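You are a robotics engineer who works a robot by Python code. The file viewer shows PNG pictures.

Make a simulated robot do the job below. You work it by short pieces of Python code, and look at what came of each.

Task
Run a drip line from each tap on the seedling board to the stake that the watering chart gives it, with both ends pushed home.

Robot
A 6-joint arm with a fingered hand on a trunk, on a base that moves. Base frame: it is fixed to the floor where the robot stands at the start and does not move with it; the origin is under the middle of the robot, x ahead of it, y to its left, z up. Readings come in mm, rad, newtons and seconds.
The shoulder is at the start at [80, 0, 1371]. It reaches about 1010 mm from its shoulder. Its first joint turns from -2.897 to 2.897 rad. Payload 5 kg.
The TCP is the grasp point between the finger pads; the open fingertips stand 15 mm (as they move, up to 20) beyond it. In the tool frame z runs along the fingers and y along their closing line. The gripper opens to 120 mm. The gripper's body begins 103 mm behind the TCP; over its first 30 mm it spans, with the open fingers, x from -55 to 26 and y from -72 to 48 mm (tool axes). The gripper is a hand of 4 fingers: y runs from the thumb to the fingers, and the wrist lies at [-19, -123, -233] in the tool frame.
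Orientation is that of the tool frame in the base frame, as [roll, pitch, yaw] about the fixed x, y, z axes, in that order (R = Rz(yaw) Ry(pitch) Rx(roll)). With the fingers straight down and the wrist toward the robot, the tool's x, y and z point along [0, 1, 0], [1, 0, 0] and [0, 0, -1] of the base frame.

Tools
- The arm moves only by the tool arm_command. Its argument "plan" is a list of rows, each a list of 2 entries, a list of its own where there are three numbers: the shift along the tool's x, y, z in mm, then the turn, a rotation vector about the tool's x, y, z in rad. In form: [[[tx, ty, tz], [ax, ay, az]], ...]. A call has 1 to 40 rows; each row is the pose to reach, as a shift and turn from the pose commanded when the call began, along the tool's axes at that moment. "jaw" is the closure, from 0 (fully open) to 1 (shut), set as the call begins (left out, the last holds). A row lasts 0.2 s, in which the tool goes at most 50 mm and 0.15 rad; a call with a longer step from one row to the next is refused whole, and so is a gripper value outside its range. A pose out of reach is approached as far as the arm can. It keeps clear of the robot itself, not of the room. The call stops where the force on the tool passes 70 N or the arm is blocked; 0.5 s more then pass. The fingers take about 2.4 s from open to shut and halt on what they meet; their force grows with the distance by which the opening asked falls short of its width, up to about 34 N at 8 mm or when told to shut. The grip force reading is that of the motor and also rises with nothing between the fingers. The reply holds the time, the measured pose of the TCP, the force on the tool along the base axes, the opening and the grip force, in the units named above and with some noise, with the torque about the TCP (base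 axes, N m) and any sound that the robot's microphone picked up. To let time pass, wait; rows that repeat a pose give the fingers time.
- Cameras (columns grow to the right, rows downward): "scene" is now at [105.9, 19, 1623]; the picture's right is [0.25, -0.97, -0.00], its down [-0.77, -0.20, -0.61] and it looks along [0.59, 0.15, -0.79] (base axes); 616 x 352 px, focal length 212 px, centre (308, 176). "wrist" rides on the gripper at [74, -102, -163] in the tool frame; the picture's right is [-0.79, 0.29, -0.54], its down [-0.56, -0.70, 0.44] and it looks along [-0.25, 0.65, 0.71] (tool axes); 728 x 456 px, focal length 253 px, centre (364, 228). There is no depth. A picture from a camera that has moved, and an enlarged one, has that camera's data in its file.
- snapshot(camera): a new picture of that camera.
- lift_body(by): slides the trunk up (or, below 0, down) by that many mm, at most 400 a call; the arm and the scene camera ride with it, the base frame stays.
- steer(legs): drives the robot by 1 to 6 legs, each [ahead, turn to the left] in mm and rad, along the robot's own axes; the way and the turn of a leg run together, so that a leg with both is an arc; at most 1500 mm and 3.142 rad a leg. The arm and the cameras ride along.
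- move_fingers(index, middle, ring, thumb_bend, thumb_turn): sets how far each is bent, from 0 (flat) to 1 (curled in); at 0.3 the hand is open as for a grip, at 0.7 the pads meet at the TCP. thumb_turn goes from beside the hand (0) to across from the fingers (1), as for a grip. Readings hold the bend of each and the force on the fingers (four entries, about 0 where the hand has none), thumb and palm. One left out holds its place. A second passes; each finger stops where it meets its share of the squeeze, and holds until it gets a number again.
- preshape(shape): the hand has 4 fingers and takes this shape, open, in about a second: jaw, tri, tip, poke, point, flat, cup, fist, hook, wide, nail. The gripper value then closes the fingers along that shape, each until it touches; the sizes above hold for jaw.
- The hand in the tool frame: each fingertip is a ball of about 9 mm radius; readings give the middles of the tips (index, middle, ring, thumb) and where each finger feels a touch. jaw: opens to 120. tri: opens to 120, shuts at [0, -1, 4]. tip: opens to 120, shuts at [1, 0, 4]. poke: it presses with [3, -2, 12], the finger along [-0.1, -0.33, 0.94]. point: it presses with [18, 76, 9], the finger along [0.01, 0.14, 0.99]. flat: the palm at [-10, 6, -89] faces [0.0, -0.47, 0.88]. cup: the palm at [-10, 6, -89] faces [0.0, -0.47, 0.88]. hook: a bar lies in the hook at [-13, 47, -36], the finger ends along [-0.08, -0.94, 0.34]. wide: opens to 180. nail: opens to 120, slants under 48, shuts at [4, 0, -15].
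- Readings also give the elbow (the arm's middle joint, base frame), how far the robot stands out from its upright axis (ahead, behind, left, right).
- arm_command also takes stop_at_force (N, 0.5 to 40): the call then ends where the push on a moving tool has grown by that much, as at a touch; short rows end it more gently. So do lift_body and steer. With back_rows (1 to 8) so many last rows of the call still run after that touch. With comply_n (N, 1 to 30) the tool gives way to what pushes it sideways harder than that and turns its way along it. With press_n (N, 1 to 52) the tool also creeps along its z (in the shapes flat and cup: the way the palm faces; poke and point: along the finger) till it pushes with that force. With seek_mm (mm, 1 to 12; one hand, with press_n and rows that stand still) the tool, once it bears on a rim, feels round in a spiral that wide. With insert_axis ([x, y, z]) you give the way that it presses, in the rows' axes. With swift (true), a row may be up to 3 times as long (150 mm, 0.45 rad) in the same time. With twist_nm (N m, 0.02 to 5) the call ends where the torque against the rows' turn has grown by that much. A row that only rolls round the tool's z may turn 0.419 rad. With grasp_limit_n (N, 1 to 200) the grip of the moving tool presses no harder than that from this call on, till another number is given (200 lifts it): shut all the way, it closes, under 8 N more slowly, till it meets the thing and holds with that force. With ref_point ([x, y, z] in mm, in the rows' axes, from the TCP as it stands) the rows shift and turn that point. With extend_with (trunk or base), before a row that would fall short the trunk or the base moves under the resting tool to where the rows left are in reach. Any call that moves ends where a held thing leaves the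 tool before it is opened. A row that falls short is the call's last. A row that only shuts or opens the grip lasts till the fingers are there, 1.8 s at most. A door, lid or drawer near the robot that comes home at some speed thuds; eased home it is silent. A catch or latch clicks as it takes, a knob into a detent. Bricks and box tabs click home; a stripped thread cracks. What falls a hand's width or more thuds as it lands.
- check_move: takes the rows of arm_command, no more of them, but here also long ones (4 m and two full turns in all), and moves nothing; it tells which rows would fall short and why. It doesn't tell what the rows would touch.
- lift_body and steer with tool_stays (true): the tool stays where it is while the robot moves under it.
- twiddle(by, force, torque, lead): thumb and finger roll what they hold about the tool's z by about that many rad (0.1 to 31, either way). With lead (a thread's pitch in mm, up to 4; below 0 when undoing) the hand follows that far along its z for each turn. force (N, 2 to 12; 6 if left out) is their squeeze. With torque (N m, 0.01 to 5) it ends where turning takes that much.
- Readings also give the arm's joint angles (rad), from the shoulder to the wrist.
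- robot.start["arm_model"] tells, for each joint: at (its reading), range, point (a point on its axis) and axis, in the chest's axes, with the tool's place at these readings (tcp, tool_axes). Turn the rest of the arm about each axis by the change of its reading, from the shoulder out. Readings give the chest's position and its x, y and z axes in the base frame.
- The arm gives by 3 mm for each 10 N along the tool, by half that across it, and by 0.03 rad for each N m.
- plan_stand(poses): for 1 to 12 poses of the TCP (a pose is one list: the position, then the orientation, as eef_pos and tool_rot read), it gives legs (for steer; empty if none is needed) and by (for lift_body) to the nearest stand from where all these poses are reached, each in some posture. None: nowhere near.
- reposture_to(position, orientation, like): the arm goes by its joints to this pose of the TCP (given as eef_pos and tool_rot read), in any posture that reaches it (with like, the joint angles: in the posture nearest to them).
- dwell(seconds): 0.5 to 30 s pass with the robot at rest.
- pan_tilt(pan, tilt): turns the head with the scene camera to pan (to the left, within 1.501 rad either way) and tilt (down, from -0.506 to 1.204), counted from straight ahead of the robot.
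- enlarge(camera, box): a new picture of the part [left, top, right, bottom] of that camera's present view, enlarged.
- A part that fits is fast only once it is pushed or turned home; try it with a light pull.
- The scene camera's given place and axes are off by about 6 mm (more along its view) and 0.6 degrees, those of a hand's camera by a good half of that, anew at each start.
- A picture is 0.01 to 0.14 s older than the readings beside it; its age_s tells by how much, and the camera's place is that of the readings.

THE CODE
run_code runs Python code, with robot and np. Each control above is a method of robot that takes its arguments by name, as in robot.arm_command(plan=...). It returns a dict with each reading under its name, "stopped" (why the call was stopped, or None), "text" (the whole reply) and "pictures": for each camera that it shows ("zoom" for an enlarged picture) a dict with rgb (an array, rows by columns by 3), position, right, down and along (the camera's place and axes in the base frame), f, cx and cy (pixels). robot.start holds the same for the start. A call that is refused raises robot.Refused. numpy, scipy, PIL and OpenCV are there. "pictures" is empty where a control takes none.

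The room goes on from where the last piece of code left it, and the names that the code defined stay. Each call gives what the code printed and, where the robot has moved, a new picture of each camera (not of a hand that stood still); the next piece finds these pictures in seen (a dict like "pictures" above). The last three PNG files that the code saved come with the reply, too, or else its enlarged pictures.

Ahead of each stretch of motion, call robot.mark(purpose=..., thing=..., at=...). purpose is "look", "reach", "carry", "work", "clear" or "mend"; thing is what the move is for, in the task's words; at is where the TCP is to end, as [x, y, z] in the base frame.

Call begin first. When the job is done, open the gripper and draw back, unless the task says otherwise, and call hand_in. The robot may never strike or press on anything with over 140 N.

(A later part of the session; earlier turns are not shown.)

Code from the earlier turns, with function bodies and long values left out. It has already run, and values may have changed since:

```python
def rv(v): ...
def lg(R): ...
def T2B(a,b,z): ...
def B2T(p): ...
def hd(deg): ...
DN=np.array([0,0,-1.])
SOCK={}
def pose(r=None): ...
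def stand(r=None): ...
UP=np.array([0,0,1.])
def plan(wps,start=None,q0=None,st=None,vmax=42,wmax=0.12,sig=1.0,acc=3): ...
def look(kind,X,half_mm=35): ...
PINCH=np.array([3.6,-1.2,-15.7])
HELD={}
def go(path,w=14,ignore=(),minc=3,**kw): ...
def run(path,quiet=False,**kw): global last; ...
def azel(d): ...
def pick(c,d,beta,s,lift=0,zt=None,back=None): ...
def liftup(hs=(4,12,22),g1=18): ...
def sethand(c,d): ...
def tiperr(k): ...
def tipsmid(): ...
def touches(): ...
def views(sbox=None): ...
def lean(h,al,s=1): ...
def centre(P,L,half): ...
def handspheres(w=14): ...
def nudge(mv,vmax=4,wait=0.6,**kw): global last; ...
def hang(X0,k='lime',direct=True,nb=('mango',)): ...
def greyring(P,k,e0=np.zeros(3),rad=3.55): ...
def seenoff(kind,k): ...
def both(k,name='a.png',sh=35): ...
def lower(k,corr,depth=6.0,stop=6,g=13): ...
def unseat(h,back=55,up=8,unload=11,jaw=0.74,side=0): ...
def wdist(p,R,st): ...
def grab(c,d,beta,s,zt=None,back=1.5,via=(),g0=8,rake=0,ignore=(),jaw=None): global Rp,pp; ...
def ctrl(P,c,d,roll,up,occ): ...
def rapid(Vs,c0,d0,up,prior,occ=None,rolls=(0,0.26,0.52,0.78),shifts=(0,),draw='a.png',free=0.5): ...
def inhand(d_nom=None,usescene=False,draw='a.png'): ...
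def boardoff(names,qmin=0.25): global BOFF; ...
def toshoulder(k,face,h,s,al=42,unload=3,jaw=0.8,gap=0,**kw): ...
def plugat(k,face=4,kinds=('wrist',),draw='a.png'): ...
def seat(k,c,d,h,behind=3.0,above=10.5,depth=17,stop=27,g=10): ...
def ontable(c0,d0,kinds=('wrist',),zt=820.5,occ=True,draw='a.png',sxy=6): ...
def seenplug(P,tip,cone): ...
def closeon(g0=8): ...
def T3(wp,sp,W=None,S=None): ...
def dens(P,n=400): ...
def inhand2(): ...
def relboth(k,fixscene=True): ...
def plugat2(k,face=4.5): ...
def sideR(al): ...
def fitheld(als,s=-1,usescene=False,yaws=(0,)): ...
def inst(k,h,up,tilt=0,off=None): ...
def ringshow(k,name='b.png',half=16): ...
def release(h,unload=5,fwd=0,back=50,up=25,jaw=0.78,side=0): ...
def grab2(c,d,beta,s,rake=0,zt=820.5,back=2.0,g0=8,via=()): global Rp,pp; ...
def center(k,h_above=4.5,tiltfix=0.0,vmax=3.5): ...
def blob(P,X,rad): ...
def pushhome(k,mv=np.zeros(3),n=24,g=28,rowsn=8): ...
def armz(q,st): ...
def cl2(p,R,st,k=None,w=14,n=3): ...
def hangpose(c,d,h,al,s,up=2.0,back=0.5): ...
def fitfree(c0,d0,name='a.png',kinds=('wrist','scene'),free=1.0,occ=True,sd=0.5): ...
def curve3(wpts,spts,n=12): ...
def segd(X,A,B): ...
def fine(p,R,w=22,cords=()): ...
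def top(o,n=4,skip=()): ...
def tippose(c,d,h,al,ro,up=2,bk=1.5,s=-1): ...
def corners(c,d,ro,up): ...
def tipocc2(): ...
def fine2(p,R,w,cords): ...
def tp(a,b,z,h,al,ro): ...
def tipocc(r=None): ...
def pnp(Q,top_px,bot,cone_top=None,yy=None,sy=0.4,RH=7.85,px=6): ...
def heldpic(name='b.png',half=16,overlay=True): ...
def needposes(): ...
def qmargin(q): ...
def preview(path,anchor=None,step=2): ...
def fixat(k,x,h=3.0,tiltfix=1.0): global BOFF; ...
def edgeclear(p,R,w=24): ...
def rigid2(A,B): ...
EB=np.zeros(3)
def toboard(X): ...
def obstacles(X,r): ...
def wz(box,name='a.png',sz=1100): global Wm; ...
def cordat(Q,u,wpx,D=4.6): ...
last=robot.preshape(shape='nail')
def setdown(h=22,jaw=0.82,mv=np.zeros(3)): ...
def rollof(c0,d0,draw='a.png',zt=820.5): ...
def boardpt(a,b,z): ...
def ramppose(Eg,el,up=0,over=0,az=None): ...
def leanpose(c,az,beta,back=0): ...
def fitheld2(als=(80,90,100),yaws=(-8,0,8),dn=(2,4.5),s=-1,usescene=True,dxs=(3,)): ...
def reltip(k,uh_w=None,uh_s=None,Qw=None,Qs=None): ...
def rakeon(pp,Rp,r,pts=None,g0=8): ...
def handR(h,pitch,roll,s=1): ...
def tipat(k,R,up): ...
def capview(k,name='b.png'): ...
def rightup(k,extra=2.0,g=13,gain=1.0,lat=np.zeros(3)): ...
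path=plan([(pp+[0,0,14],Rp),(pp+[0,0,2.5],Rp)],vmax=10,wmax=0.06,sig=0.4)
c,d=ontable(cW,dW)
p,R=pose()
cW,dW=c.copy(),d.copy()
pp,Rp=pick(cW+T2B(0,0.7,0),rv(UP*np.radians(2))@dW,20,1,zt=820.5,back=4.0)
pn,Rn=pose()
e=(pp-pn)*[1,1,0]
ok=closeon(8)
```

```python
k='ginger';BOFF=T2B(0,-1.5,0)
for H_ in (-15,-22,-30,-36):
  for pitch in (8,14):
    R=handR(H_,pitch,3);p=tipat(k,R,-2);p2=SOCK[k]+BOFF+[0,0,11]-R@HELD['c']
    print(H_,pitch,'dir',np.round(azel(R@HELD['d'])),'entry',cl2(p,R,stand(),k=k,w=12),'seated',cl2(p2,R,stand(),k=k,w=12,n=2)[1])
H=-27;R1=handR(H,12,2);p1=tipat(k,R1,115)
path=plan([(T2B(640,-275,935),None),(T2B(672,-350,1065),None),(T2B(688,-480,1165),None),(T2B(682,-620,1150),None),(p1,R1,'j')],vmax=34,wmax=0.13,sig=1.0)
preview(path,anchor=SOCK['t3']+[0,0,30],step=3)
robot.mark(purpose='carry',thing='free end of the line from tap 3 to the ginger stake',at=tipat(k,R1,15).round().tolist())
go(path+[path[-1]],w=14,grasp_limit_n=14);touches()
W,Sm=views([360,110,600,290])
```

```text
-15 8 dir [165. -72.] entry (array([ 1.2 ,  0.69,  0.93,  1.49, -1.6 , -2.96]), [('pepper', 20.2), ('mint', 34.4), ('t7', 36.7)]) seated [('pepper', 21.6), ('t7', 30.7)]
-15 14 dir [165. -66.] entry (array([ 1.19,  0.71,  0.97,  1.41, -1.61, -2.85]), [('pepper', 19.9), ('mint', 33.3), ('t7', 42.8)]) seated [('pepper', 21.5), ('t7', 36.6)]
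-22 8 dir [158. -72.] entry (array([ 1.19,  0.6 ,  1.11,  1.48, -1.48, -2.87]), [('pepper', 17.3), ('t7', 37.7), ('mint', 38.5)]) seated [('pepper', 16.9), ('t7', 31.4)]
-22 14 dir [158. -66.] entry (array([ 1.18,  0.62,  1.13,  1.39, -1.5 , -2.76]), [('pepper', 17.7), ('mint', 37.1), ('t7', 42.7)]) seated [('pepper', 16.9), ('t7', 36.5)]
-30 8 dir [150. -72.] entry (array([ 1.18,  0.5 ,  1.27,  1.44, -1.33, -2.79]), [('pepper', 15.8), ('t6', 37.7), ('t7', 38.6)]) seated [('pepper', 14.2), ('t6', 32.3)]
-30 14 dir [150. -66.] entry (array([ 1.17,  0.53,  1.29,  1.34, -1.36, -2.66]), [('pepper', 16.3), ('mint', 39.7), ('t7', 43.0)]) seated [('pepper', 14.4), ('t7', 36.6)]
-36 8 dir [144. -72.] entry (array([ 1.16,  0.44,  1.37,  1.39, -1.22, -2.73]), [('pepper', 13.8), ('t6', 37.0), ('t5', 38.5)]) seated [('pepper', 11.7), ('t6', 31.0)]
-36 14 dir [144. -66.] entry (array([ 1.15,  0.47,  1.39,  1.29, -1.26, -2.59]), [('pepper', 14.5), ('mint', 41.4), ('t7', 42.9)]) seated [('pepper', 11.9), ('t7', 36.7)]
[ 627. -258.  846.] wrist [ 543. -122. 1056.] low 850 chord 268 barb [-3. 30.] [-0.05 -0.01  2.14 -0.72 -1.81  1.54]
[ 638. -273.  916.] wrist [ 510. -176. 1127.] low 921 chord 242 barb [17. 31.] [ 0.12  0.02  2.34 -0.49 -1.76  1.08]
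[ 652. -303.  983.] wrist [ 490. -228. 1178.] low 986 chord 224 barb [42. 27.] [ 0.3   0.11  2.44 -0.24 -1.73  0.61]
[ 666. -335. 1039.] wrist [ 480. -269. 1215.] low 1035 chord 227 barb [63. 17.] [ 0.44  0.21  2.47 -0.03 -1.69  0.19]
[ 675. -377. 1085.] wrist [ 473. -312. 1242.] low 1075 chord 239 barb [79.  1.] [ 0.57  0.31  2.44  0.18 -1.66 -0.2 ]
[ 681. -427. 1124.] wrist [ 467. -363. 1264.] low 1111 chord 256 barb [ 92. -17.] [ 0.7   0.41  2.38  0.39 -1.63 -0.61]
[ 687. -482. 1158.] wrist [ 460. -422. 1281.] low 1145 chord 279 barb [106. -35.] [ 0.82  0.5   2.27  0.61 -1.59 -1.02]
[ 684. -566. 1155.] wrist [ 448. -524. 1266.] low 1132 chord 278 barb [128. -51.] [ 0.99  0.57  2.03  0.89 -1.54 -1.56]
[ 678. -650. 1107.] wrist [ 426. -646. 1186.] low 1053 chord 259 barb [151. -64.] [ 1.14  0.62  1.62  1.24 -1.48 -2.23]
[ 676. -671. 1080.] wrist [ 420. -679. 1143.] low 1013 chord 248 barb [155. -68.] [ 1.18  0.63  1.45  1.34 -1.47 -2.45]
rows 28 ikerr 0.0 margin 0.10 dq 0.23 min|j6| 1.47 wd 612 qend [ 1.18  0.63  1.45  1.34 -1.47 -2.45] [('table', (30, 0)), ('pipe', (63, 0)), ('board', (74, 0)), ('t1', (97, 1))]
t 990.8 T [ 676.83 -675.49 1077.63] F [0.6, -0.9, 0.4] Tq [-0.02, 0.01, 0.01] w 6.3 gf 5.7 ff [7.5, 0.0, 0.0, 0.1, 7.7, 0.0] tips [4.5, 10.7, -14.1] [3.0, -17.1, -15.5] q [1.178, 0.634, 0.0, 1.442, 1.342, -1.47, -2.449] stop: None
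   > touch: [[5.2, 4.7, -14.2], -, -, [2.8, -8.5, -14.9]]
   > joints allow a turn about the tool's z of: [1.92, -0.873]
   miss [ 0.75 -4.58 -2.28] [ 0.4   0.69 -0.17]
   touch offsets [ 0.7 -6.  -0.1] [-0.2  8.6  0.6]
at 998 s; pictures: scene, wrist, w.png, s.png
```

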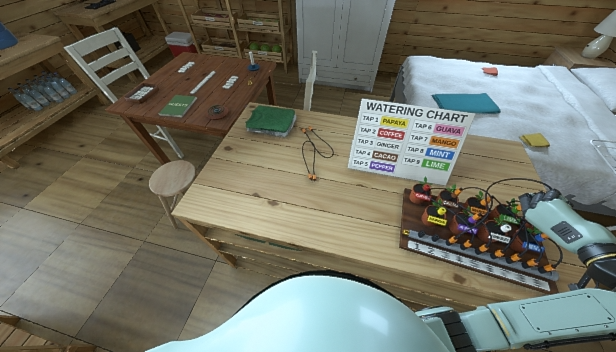

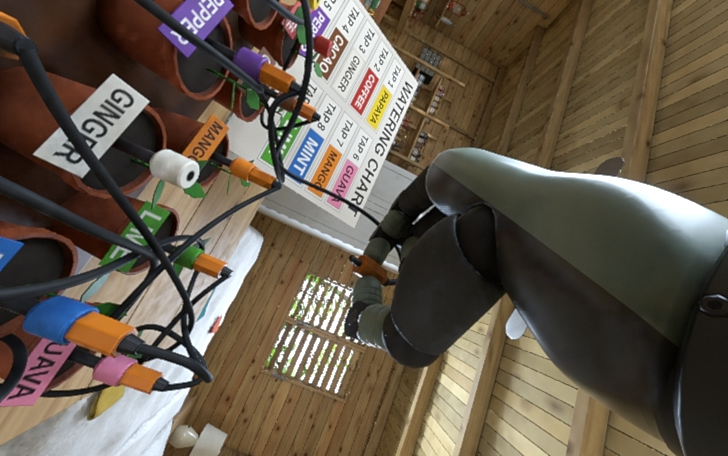

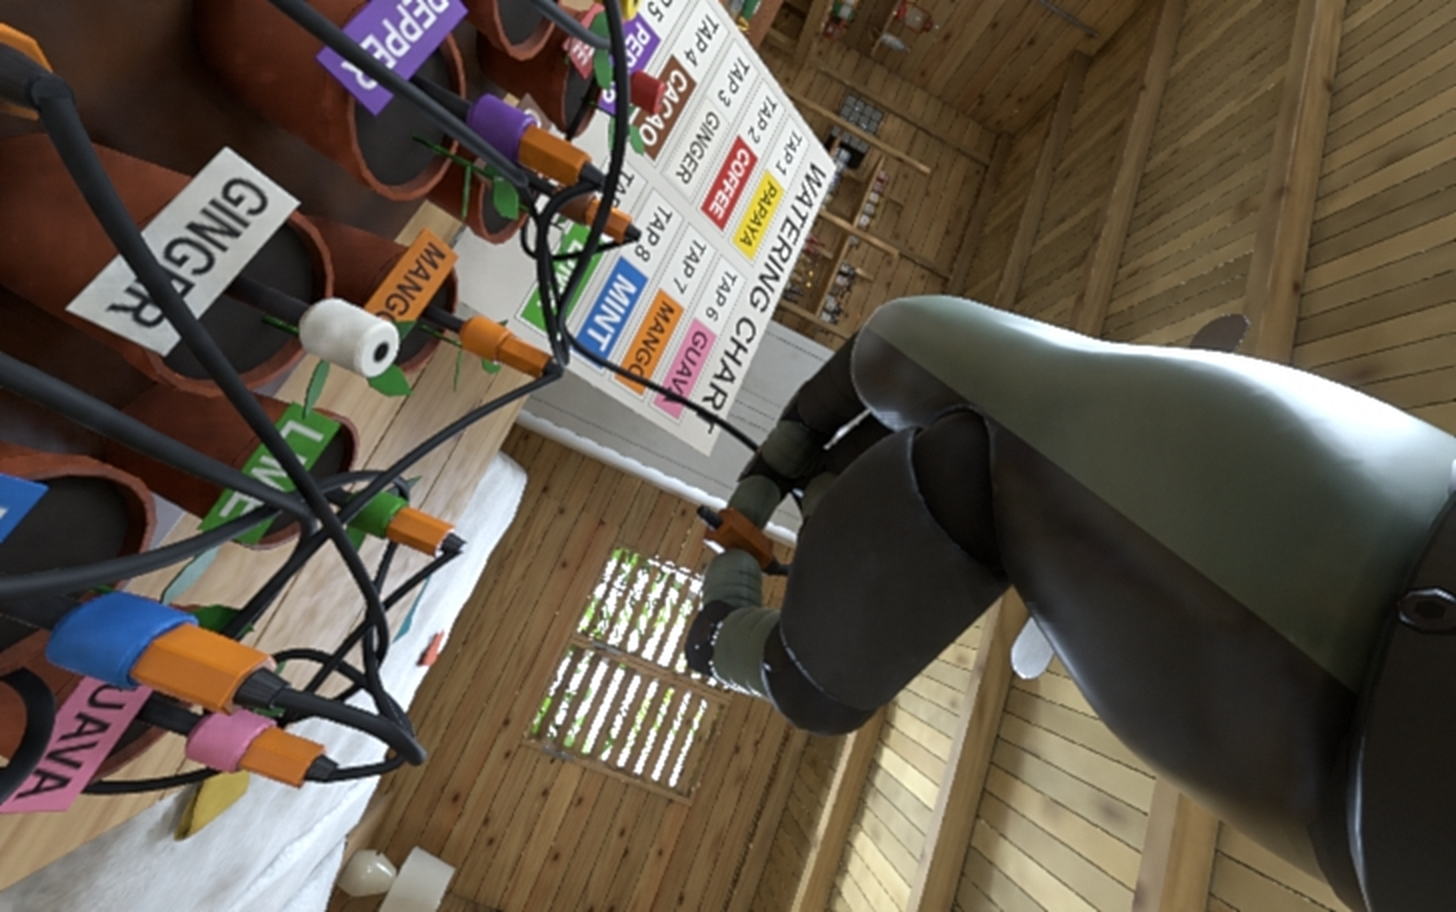

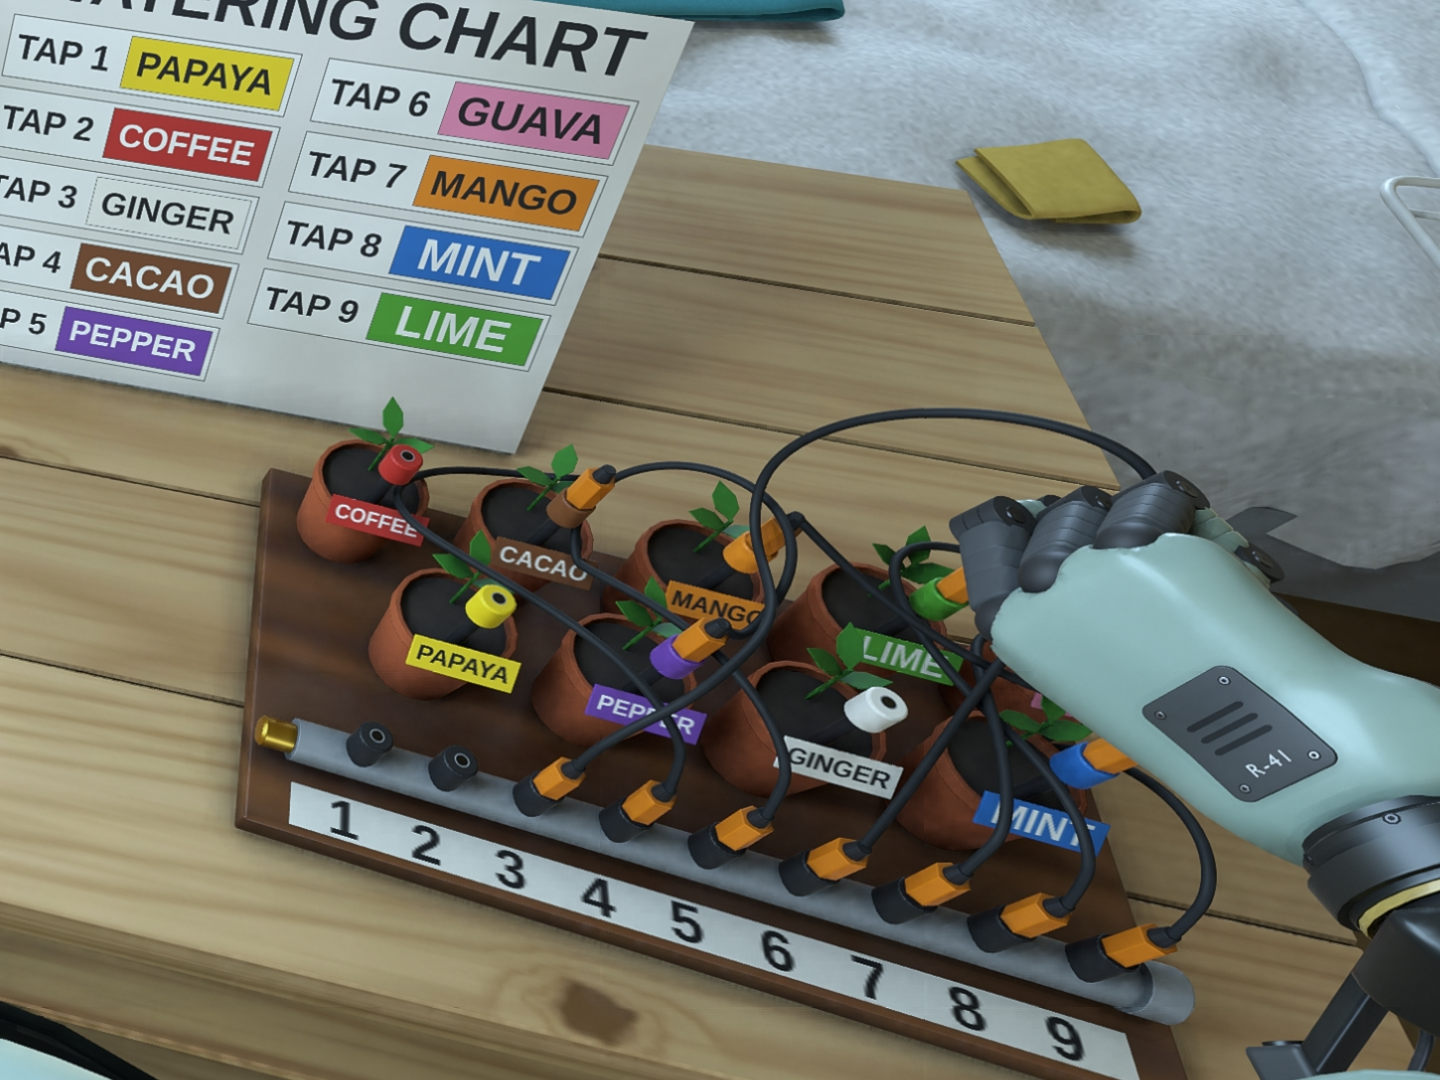

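```python
Pw=look('wrist',SOCK[k],25);e=greyring(Pw,k,BOFF);print('wrist ring',B2T(e[0]),e[1:])
Ps=look('scene',SOCK[k],40);e4=greyring(Ps,k,EB);print('scene ring',B2T(e4[0]),e4[1:])
fitheld2(als=(100,108),yaws=(-4,4),dn=(-1,),s=1,usescene=False,dxs=(1,))
Re=handR(H,10,2);pe=tipat(k,Re,12)
path=plan([(pe+T2B(0,0,35),Re),(pe,Re)],vmax=16,wmax=0.06,sig=0.7)
go(path+[path[-1]],w=12);touches()
fitheld2(als=(100,106),yaws=(-6,0),dn=(-1,),s=1,usescene=False,dxs=(1,))
boardoff([k,'pepper','mint','mango','lime'])
p,R=pose();print('dir',azel(R@HELD['d']),'tiperr',B2T(tiperr(k)));Qa=capview(k)
```

```text
wrist ring [ 0.32 -1.6   0.  ] (np.float64(1.0), np.float64(3.377581346607635))
scene ring [ 1.27 -1.85  0.  ] (np.float64(1.0), np.float64(3.353547182270698))
[0.85, 0.85, 0.85, 0.85] held c [  5.2   -2.29 -18.92] rel. tips [ 1.45  0.91 -4.12] alpha 107.1 yaw -7.3 roll 41 score 0.85 off [0. 0.] tip [ 24.16  -4.82 -24.76]
rows 10 ikerr 0.0 margin 0.26 dq 0.05 min|j6| 1.40 wd 651 qend [ 1.18  0.55  1.26  1.41 -1.4  -2.75] [('pepper', (18, 9)), ('ginger', (23, 8)), ('leaf ginger', (28, 8)), ('leaf pepper', (35, 8))]
t 1007.2 T [ 678.64 -672.57  976.58] F [0.1, -0.4, -0.8] Tq [-0.02, 0.01, 0.0] w 6.5 gf 6.1 ff [7.1, 0.0, 0.1, 0.1, 7.1, 0.1] tips [4.5, 10.7, -14.1] [2.4, -16.6, -17.1] q [1.173, 0.545, 0.0, 1.26, 1.408, -1.401, -2.756] stop: None
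   > touch: [[4.0, 4.9, -14.9], -, -, [2.9, -9.6, -16.1]]
   > joints allow a turn about the tool's z of: [2.094, -0.524]
   miss [ 0.35 -2.3  -0.28] [-0.31 -0.24  0.38]
   touch offsets [-0.5 -5.8 -0.8] [0.5 7.  1. ]
[0.84, 0.85, 0.85, 0.85] held c [  4.92  -2.09 -18.56] rel. tips [ 1.47  0.86 -2.96] alpha 106.4 yaw -7.2 roll 40 score 0.84 off [0. 0.] tip [ 23.95  -4.61 -24.17]
  board offset [ 0.13 -3.46  0.  ] [('ginger', np.float64(-3.5), np.float64(-0.06), np.float64(0.54), 99), ('pepper', np.float64(-2.85), np.float64(0.07), np.float64(0.79), 124), ('mint', np.float64(-3.1), np.float64(0.02), np.float64(0.26), 66), ('mango', np.float64(-3.05), np.float64(0.33), np.float64(0.48), 104), ('lime', np.float64(3.4), np.float64(6.82), np.float64(0.05), 83)]
dir (np.float64(165.9), np.float64(-63.3)) tiperr [ 0.84 -0.75 11.72]
at 1007 s; pictures: scene, wrist, a.png, b.png
```

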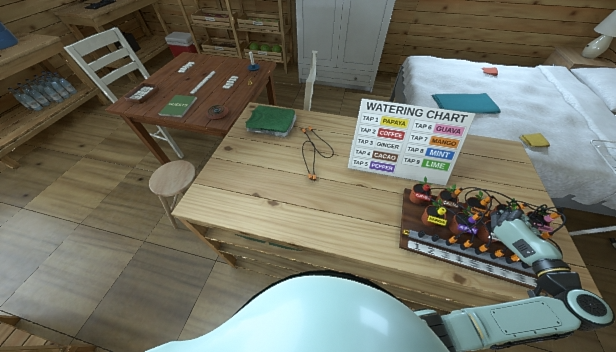

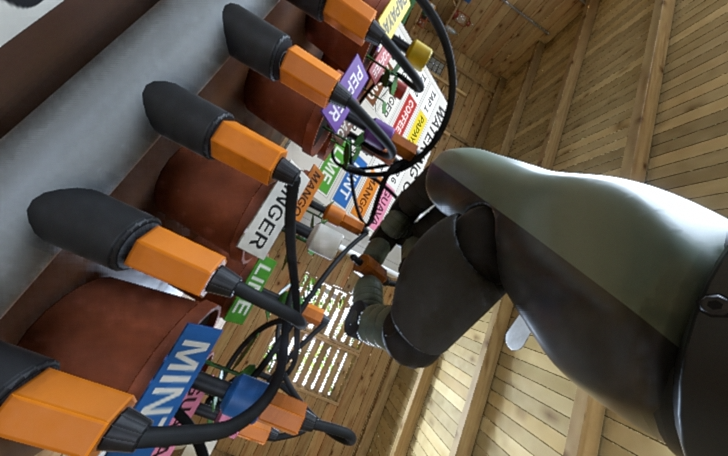

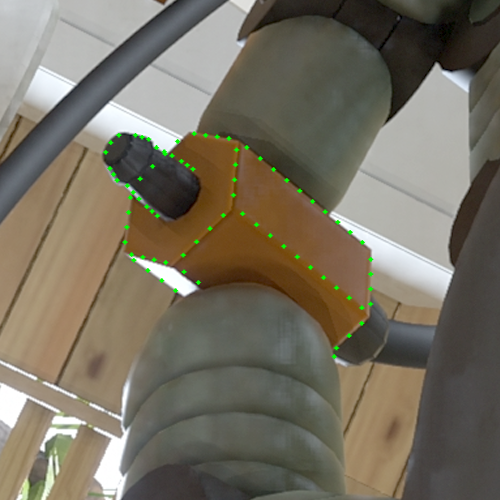

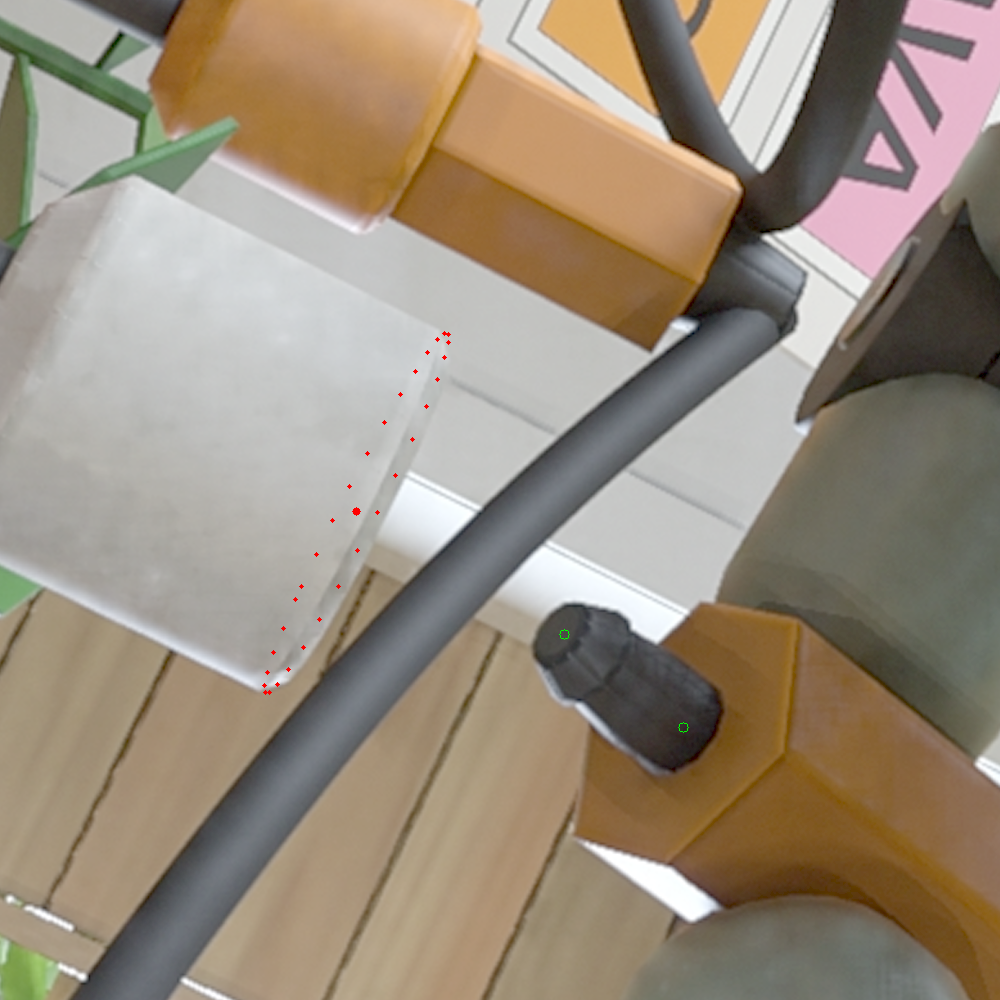

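```python
def deeper(mm):
    p,R=pose();ray_=(p+R@HELD['c'])-HELD['Vs'][0]['position'];ray_/=np.linalg.norm(ray_);HELD['c']=HELD['c']+R.T@ray_*mm
deeper(1.2);BOFF=T2B(0.3,-3.0,0.3)
Re=handR(H,5,3);pe=tipat(k,Re,3.5);print(cl2(pe,Re,stand(),k=k,w=12))
pn,Rn=pose();tip=HELD['c']+20*HELD['d'];X0=pn+Rn@tip;X1=pe+Re@tip;path=[]
for t,u in ((0.12,0.05),(0.35,0.2),(0.65,0.45),(0.88,0.72),(1,0.92),(1,1),(1,1)):
    R=rv(lg(Re@Rn.T)*t)@Rn;path.append((X0+(X1-X0)*[t,t,u]-R@tip,R))
robot.mark(purpose='work',thing='drip line end into the ginger stake',at=(SOCK[k]+[0,0,11]-Re@HELD['c']).round().tolist())
run(path);touches()
fitheld2(als=(106,),yaws=(-7,),dn=(-2,),s=1,usescene=False,dxs=(2,));deeper(1.2)
boardoff([k,'pepper','mint','mango'])
p,R=pose();print('dir',azel(R@HELD['d']),'tiperr',B2T(tiperr(k)));Qa=capview(k)
```

```text
(array([ 1.19,  0.53,  1.2 ,  1.5 , -1.38, -2.87]), [('pepper', 17.4), ('t6', 38.8), ('t5', 39.2)])
t 1008.9 T [ 676.   -669.74  970.72] F [0.7, -0.4, 0.3] Tq [0.01, 0.0, -0.02] w 7.1 gf 6.3 ff [7.1, 0.0, 0.1, 0.0, 7.2, 0.0] tips [4.5, 10.7, -14.1] [1.7, -18.1, -16.7] q [1.183, 0.515, 0.0, 1.23, 1.499, -1.372, -2.859] stop: None
   > touch: [[3.7, 5.3, -14.6], -, -, [3.1, -8.7, -16.4]]
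   > joints allow a turn about the tool's z of: [1.92, -0.349]
   miss [0.98 1.61 0.13] [ 0.24 -0.03 -0.25]
   touch offsets [-0.8 -5.4 -0.5] [1.4 9.4 0.3]
[0.84] held c [  5.1   -2.36 -18.87] rel. tips [ 2.    1.34 -3.47] alpha 106.8 yaw -7.5 roll 40 score 0.83 off [0. 0.] tip [ 24.08  -4.96 -24.59]
  board offset [ 0.85 -1.75  0.  ] [('ginger', np.float64(-1.8), np.float64(0.04), np.float64(0.61), 97), ('pepper', np.float64(-2.25), np.float64(-0.33), np.float64(0.74), 124), ('mint', np.float64(-1.4), np.float64(-0.18), np.float64(1.07), 65), ('mango', np.float64(-2.25), np.float64(-0.35), np.float64(0.58), 103)]
dir (np.float64(164.5), np.float64(-67.9)) tiperr [-0.02  0.43  3.8 ]
at 1009 s; pictures: scene, wrist, a.png, b.png
```

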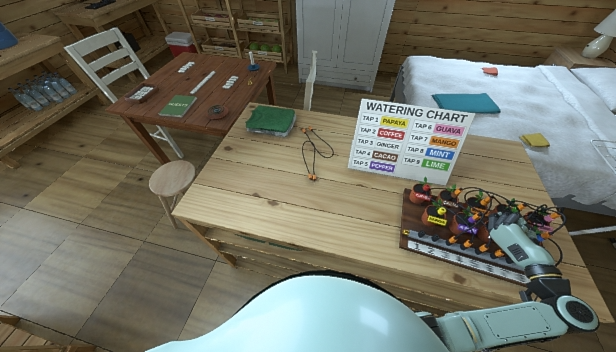

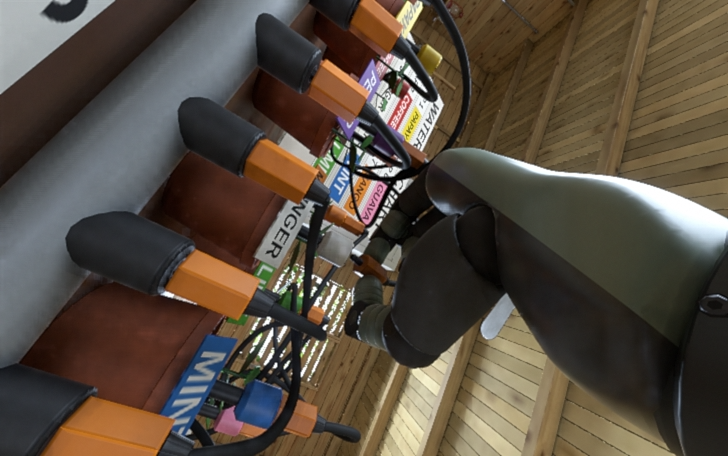

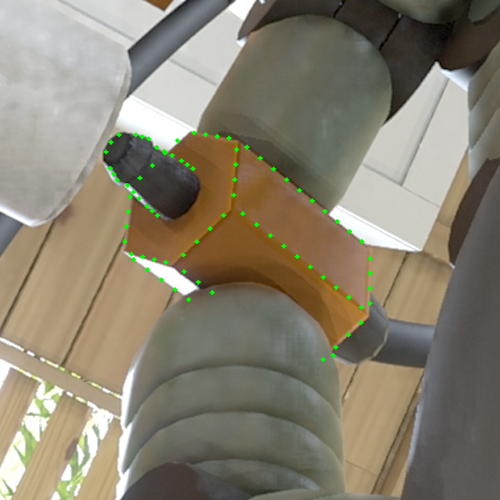

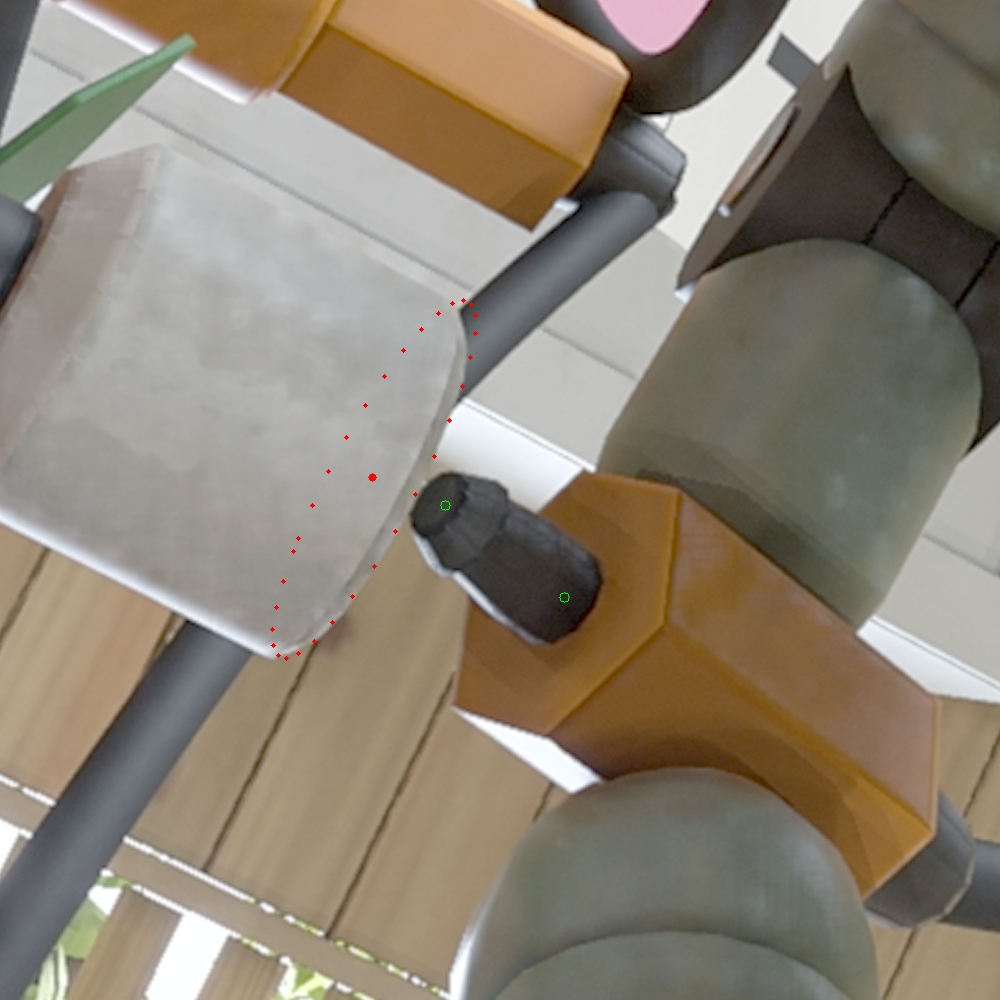

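```python
pn,Rn=pose();corr=T2B(0,-0.4,0)
run([(pn+corr+hd(164)*max(0,z_-4.5)*0.25-[0,0,z_],Rn) for z_ in (1,2.2,3.4,4.6,5.8,7,8,8.5,8.5)],stop_at_force=3.5,grasp_limit_n=13)
print('tip',B2T(tiperr(k)));touches();Qa=capview(k)
```

```text
t 1010.9 T [ 675.1  -669.53  965.41] F [0.2, 0.2, 1.3] Tq [-0.02, 0.03, 0.0] w 5.4 gf 8.2 ff [7.5, 0.0, 0.0, 0.1, 7.4, 0.1] tips [6.6, 10.1, -15.2] [2.1, -16.0, -16.0] q [1.185, 0.518, 0.0, 1.211, 1.501, -1.372, -2.876] stop: stopped in row 8: the force on the tool changed by as much as was asked; the commanded pose now lies on the row's line, as far along as the tool got
   > touch: [[6.3, 4.9, -15.0], -, -, [4.7, -8.2, -15.3]]
   > joints allow a turn about the tool's z of: [1.92, -0.349]
   > stopped in row 8: the force on the tool changed by as much as was asked; the commanded pose now lies on the row's line, as far along as the tool got
   miss [0.06 0.34 3.2 ] [0.05 0.09 0.01]
tip [-0.95  0.67 -1.47]
   touch offsets [-0.3 -5.2  0.2] [2.6 7.8 0.7]
at 1011 s; pictures: scene, wrist, b.png
```

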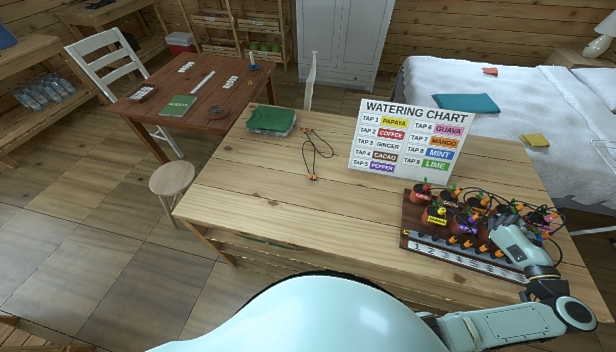

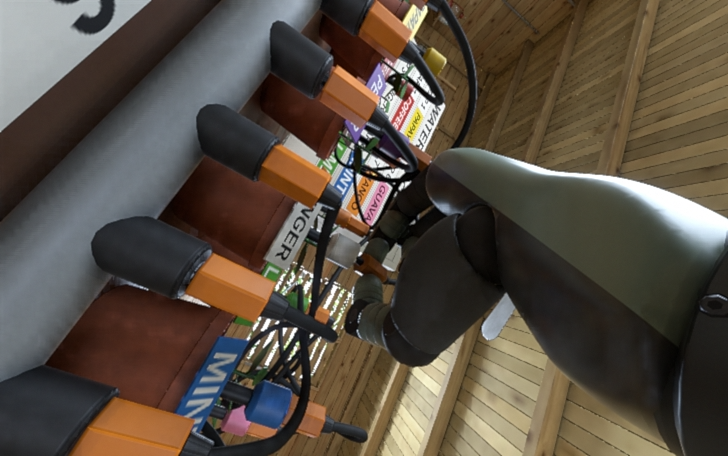

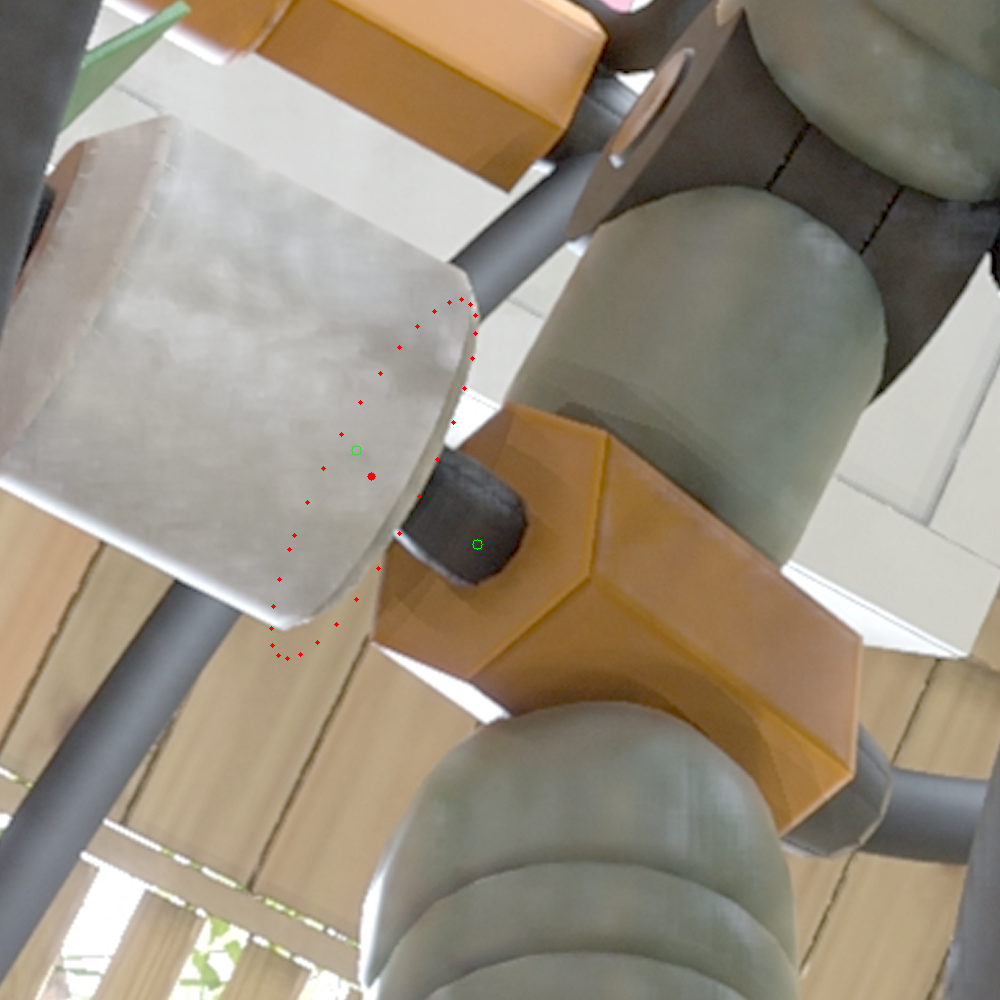

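```python
BOFF=BOFF+T2B(-0.3,0.9,0)
pn,Rn=pose();g_=HELD['c']-1.5*HELD['d'];G0=pn+Rn@g_;G1=SOCK[k]+BOFF+hd(164)*1.0;G1[2]=G0[2];print('move',B2T(G1-G0))
R1=handR(H,7,7);path=[]
for t in (0.05,0.18,0.35,0.54,0.72,0.88,1,1,1):
    R=rv(lg(R1@Rn.T)*t)@Rn;path.append((G0+(G1-G0)*t-R@g_,R))
run(path,press_n=5.5,insert_axis=(Rn.T@DN).tolist(),grasp_limit_n=9);touches()
fitheld2(als=(80,92),yaws=(-10,-2),dn=(-1,),s=1,usescene=False,dxs=(0,))
p,R=pose();print('dir',azel(R@HELD['d']),'tiperr',B2T(tiperr(k)));Qa=capview(k)
```

```text
move [-8.12  2.7   0.  ]
t 1012.9 T [ 667.32 -668.08  963.21] F [2.0, 0.6, 5.2] Tq [0.0, 0.05, -0.02] w 4.4 gf 9.1 ff [8.0, 0.0, 0.1, 0.0, 7.6, 0.0] tips [6.6, 10.1, -15.2] [1.3, -15.5, -16.0] q [1.197, 0.508, 0.0, 1.22, 1.515, -1.384, -2.815] stop: None
   > mean force: [1.83, 0.02, 4.9]
   > touch: [[4.8, 6.0, -14.7], -, -, [3.1, -7.5, -16.2]]
   > joints allow a turn about the tool's z of: [1.92, -0.524]
   miss [ 0.36 -1.09 -1.68] [-0.36 -0.21  0.2 ]
   touch offsets [-1.8 -4.1  0.5] [ 1.8  8.  -0.2]
[0.33, 0.4, 0.46, 0.53] held c [  4.11  -0.86 -17.53] rel. tips [ 0.16  1.84 -1.93] alpha 92.2 yaw -15.3 roll 38 score 0.52 off [0. 0.] tip [ 23.39  -6.14 -18.28]
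dir (np.float64(-162.4), np.float64(-77.6)) tiperr [-4.46 -1.46 -3.63]
at 1013 s; pictures: scene, wrist, a.png, b.png
```

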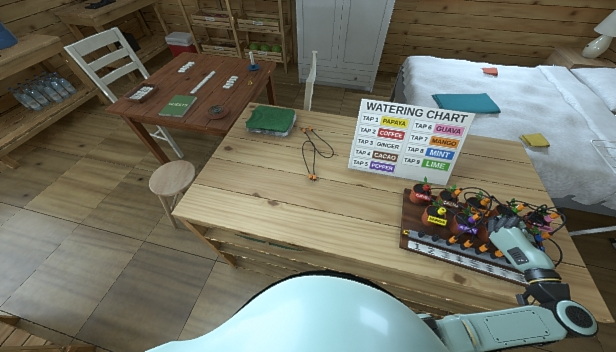

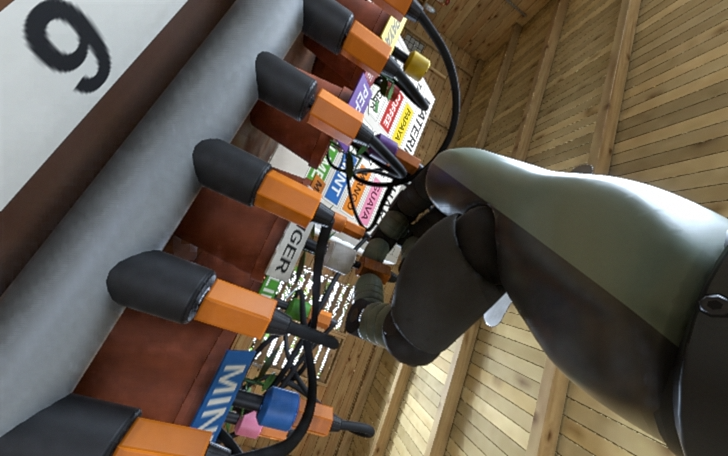

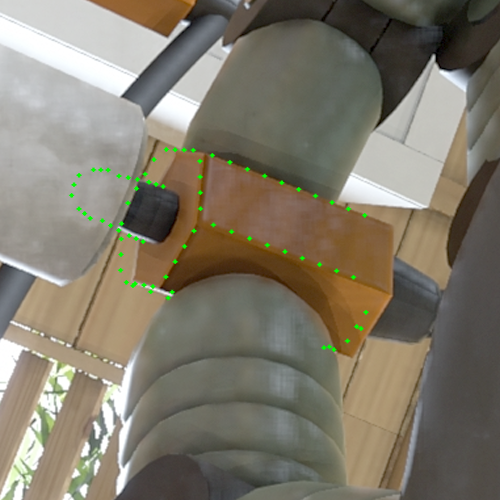

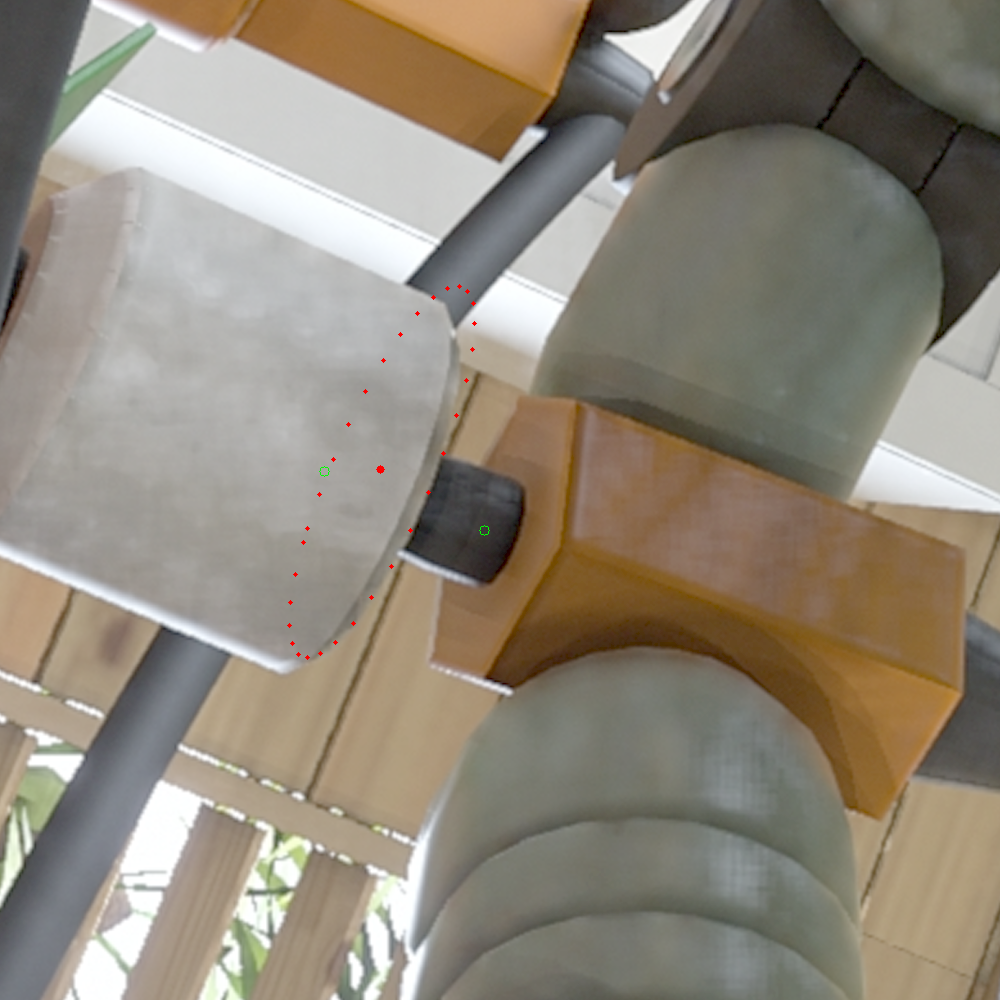

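```python
def inhole(k,faces=(4,6.5),tilts=((0,0),(-0.12,0),(0,0.1),(0,-0.1))):
    p,R=pose();V=look('wrist',SOCK[k]+BOFF+[0,0,16],30);res=[]
    for f in faces:
      for ta,tb in tilts:
        d0=DN+T2B(ta,tb,0);d0/=np.linalg.norm(d0);c0=SOCK[k]+BOFF-d0*(11+f)
        def prior(c,d,c0=c0):
            t=(SOCK[k][2]-1.5-c[2])/d[2];e=c+t*d-SOCK[k]-BOFF;return np.r_[e[:2]/1.0,(c-c0)[2]/4,d[:2]/0.3]
        c,d,ro,sc,off=rapid([V],c0,d0,hd(0),prior,tipocc(),shifts=(0,),draw=None);res.append((sc,c,d,ro,prior))
    sc,c,d,ro,prior=max(res,key=lambda t:t[0]);c,d,ro,sc,off=rapid([V],c,d,hd(0),prior,tipocc(),rolls=(ro,))
    HELD.update(c=R.T@(c-p),d=R.T@d,Vs=[V]);m=(np.array(last['fingertips'][0])+last['fingertips'][3])/2
    print('face',B2T(c+11*d-SOCK[k]-BOFF),'dir',np.round(azel(d)),'score %.2f'%sc,'rel tips',HELD['c']-m,'d',HELD['d']);return c,d
c,d=inhole(k)
```

```text
face [ 0.52 -0.28  7.17] dir [-139.  -86.] score 0.58 rel tips [-2.07  3.04 -1.1 ] d [ 0.98 -0.17  0.09]
at 1013 s; pictures: a.png
```

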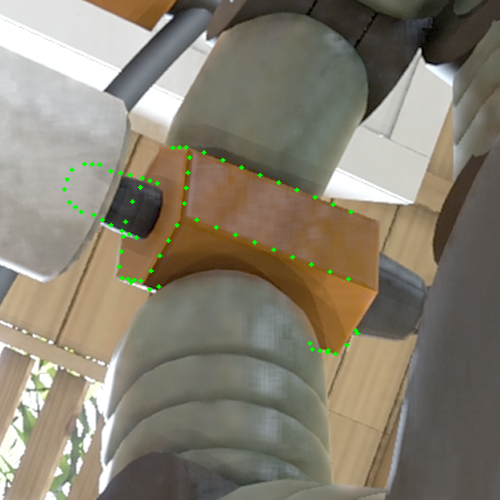

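```python
pn,Rn=pose();w_=np.cross(Rn@HELD['d'],DN)*1.3;X0=SOCK[k]+BOFF-[0,0,2];path=[]
for t,z_ in ((0.3,0.4),(0.7,1.4),(1,2.7),(1,4),(1,5.3),(1,6.5),(1,7),(1,7)):
    M=rv(w_*t);path.append((X0+M@(pn-X0)+T2B(0.4,0,0)*t-[0,0,z_],M@Rn))
print(cl2(*path[-1],stand(),k=k,w=12))
run(path,stop_at_force=7.5,grasp_limit_n=14);touches();c,d=inhole(k,faces=(3.5,5.5));Qa=capview(k)
```

```text
(array([ 1.2 ,  0.52,  1.12,  1.6 , -1.38, -2.87]), [('pepper', 17.0), ('t7', 19.6), ('t6', 22.3)])
t 1014.8 T [ 667.88 -668.94  959.97] F [1.9, 0.8, 10.3] Tq [0.0, 0.15, -0.01] w 3.9 gf 13.8 ff [12.4, 0.0, 0.1, 0.0, 12.1, 0.1] tips [4.4, 10.3, -14.1] [1.4, -13.4, -16.7] q [1.203, 0.513, 0.0, 1.152, 1.597, -1.379, -2.845] stop: None
   > touch: [[5.6, 5.8, -15.6], -, -, [2.4, -7.3, -15.3]]
   > joints allow a turn about the tool's z of: [1.745, -0.349]
   miss [1.41 0.22 3.27] [ 0.02  0.03 -0.  ]
   touch offsets [ 1.2 -4.5 -1.5] [1.  6.1 1.4]
face [-0.15 -0.52  4.23] dir [-59. -88.] score 0.53 rel tips [-1.71  1.57 -3.29] d [ 0.97 -0.21  0.11]
at 1015 s; pictures: scene, wrist, a.png, b.png
```

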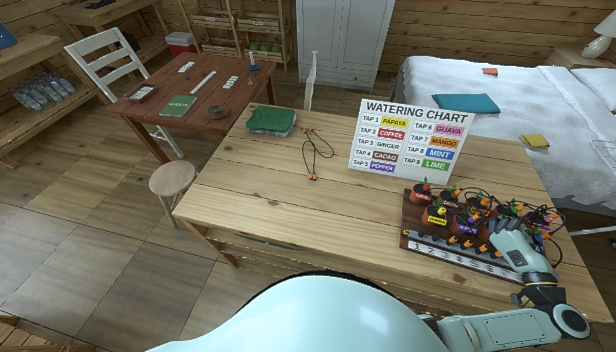

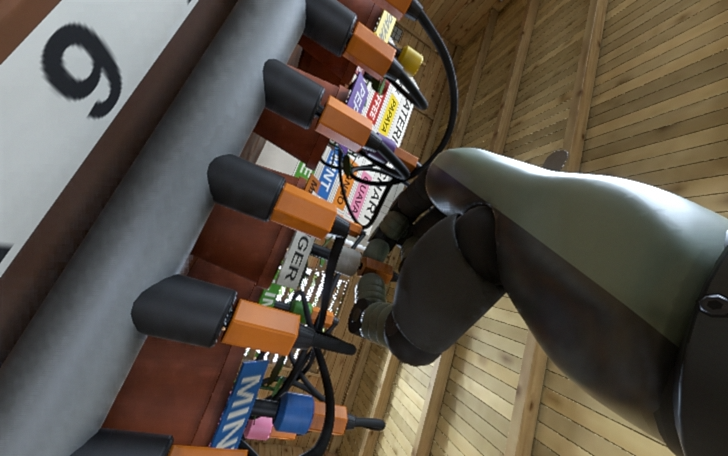

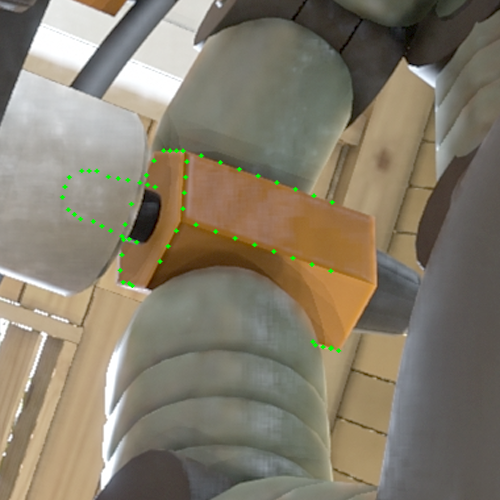

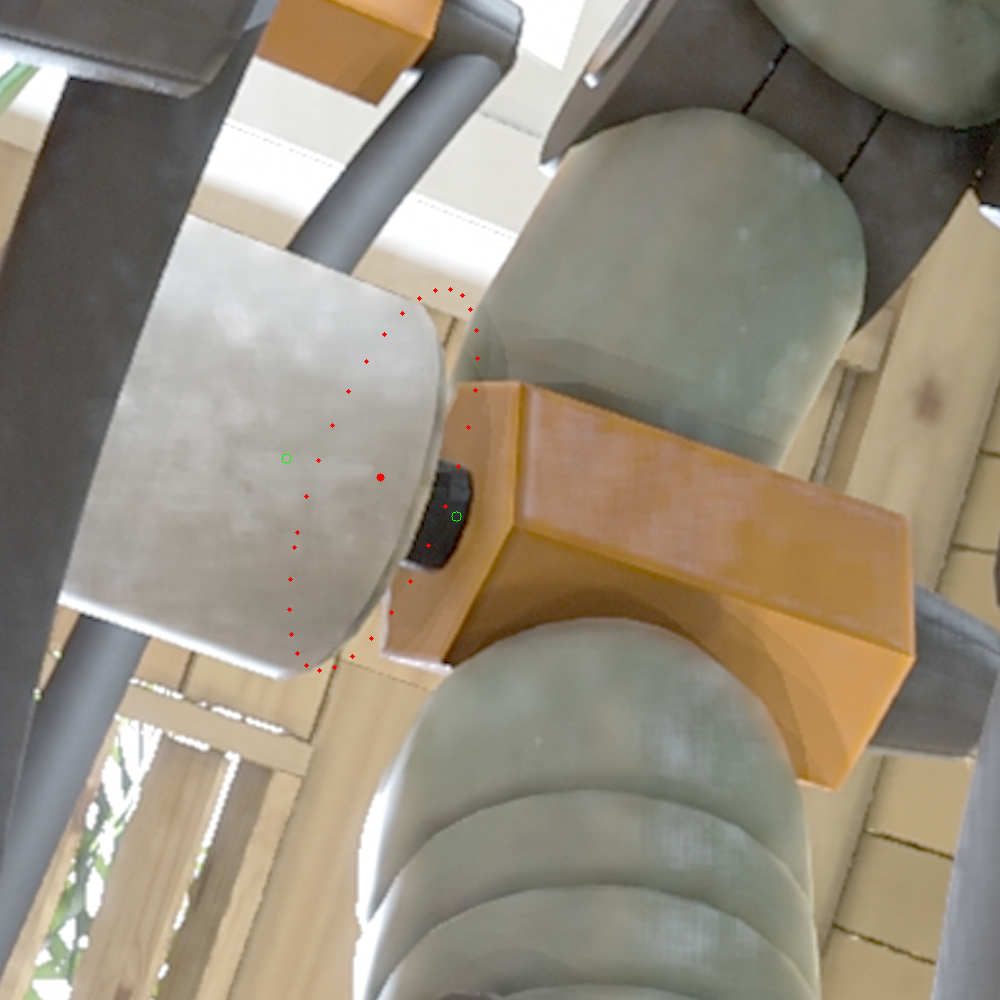

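```python
pn,Rn=pose();w_=Rn[:,2]*np.radians(3);X0=SOCK[k]+BOFF+[0,0,13];path=[]
for t,z_ in ((0,0),(0.1,0.6),(0.3,2),(0.5,3.6),(0.7,5.2),(0.9,6.8),(1,8.2),(1,9.2),(1,9.2)):
    M=rv(w_*t);path.append((X0+M@(pn-X0)-[0,0,z_],M@Rn))
print(cl2(*path[-1],stand(),k=k,w=12))
run(path,stop_at_force=15,grasp_limit_n=28);touches();c,d=inhole(k,faces=(0.5,3));Qa=capview(k)
```

```text
(array([ 1.2 ,  0.53,  1.08,  1.64, -1.38, -2.87]), [('t7', 12.0), ('t6', 14.4), ('pepper', 16.7)])
t 1017.1 T [ 666.48 -670.37  953.06] F [1.9, -1.2, 15.8] Tq [0.14, 0.23, 0.01] w 2.4 gf 28.3 ff [23.6, 0.0, 0.1, 0.1, 23.8, 0.0] tips [4.4, 10.3, -14.1] [-1.7, -11.9, -17.0] q [1.204, 0.52, 0.0, 1.103, 1.637, -1.377, -2.855] stop: None
   > touch: [[4.6, 7.3, -14.6], -, -, [0.0, -6.2, -17.0]]
   > joints allow a turn about the tool's z of: [1.745, -0.349]
   > heard: snap
   miss [-1.33 -1.28  2.33] [-0.07  0.04  0.24]
   touch offsets [ 0.2 -3.  -0.5] [1.7 5.7 0. ]
face [-0.92 -0.28  2.14] dir [ 16. -72.] score 0.45 rel tips [-4.26  1.22 -5.86] d [ 0.95 -0.03  0.31]
at 1017 s; pictures: scene, wrist, a.png, b.png
```

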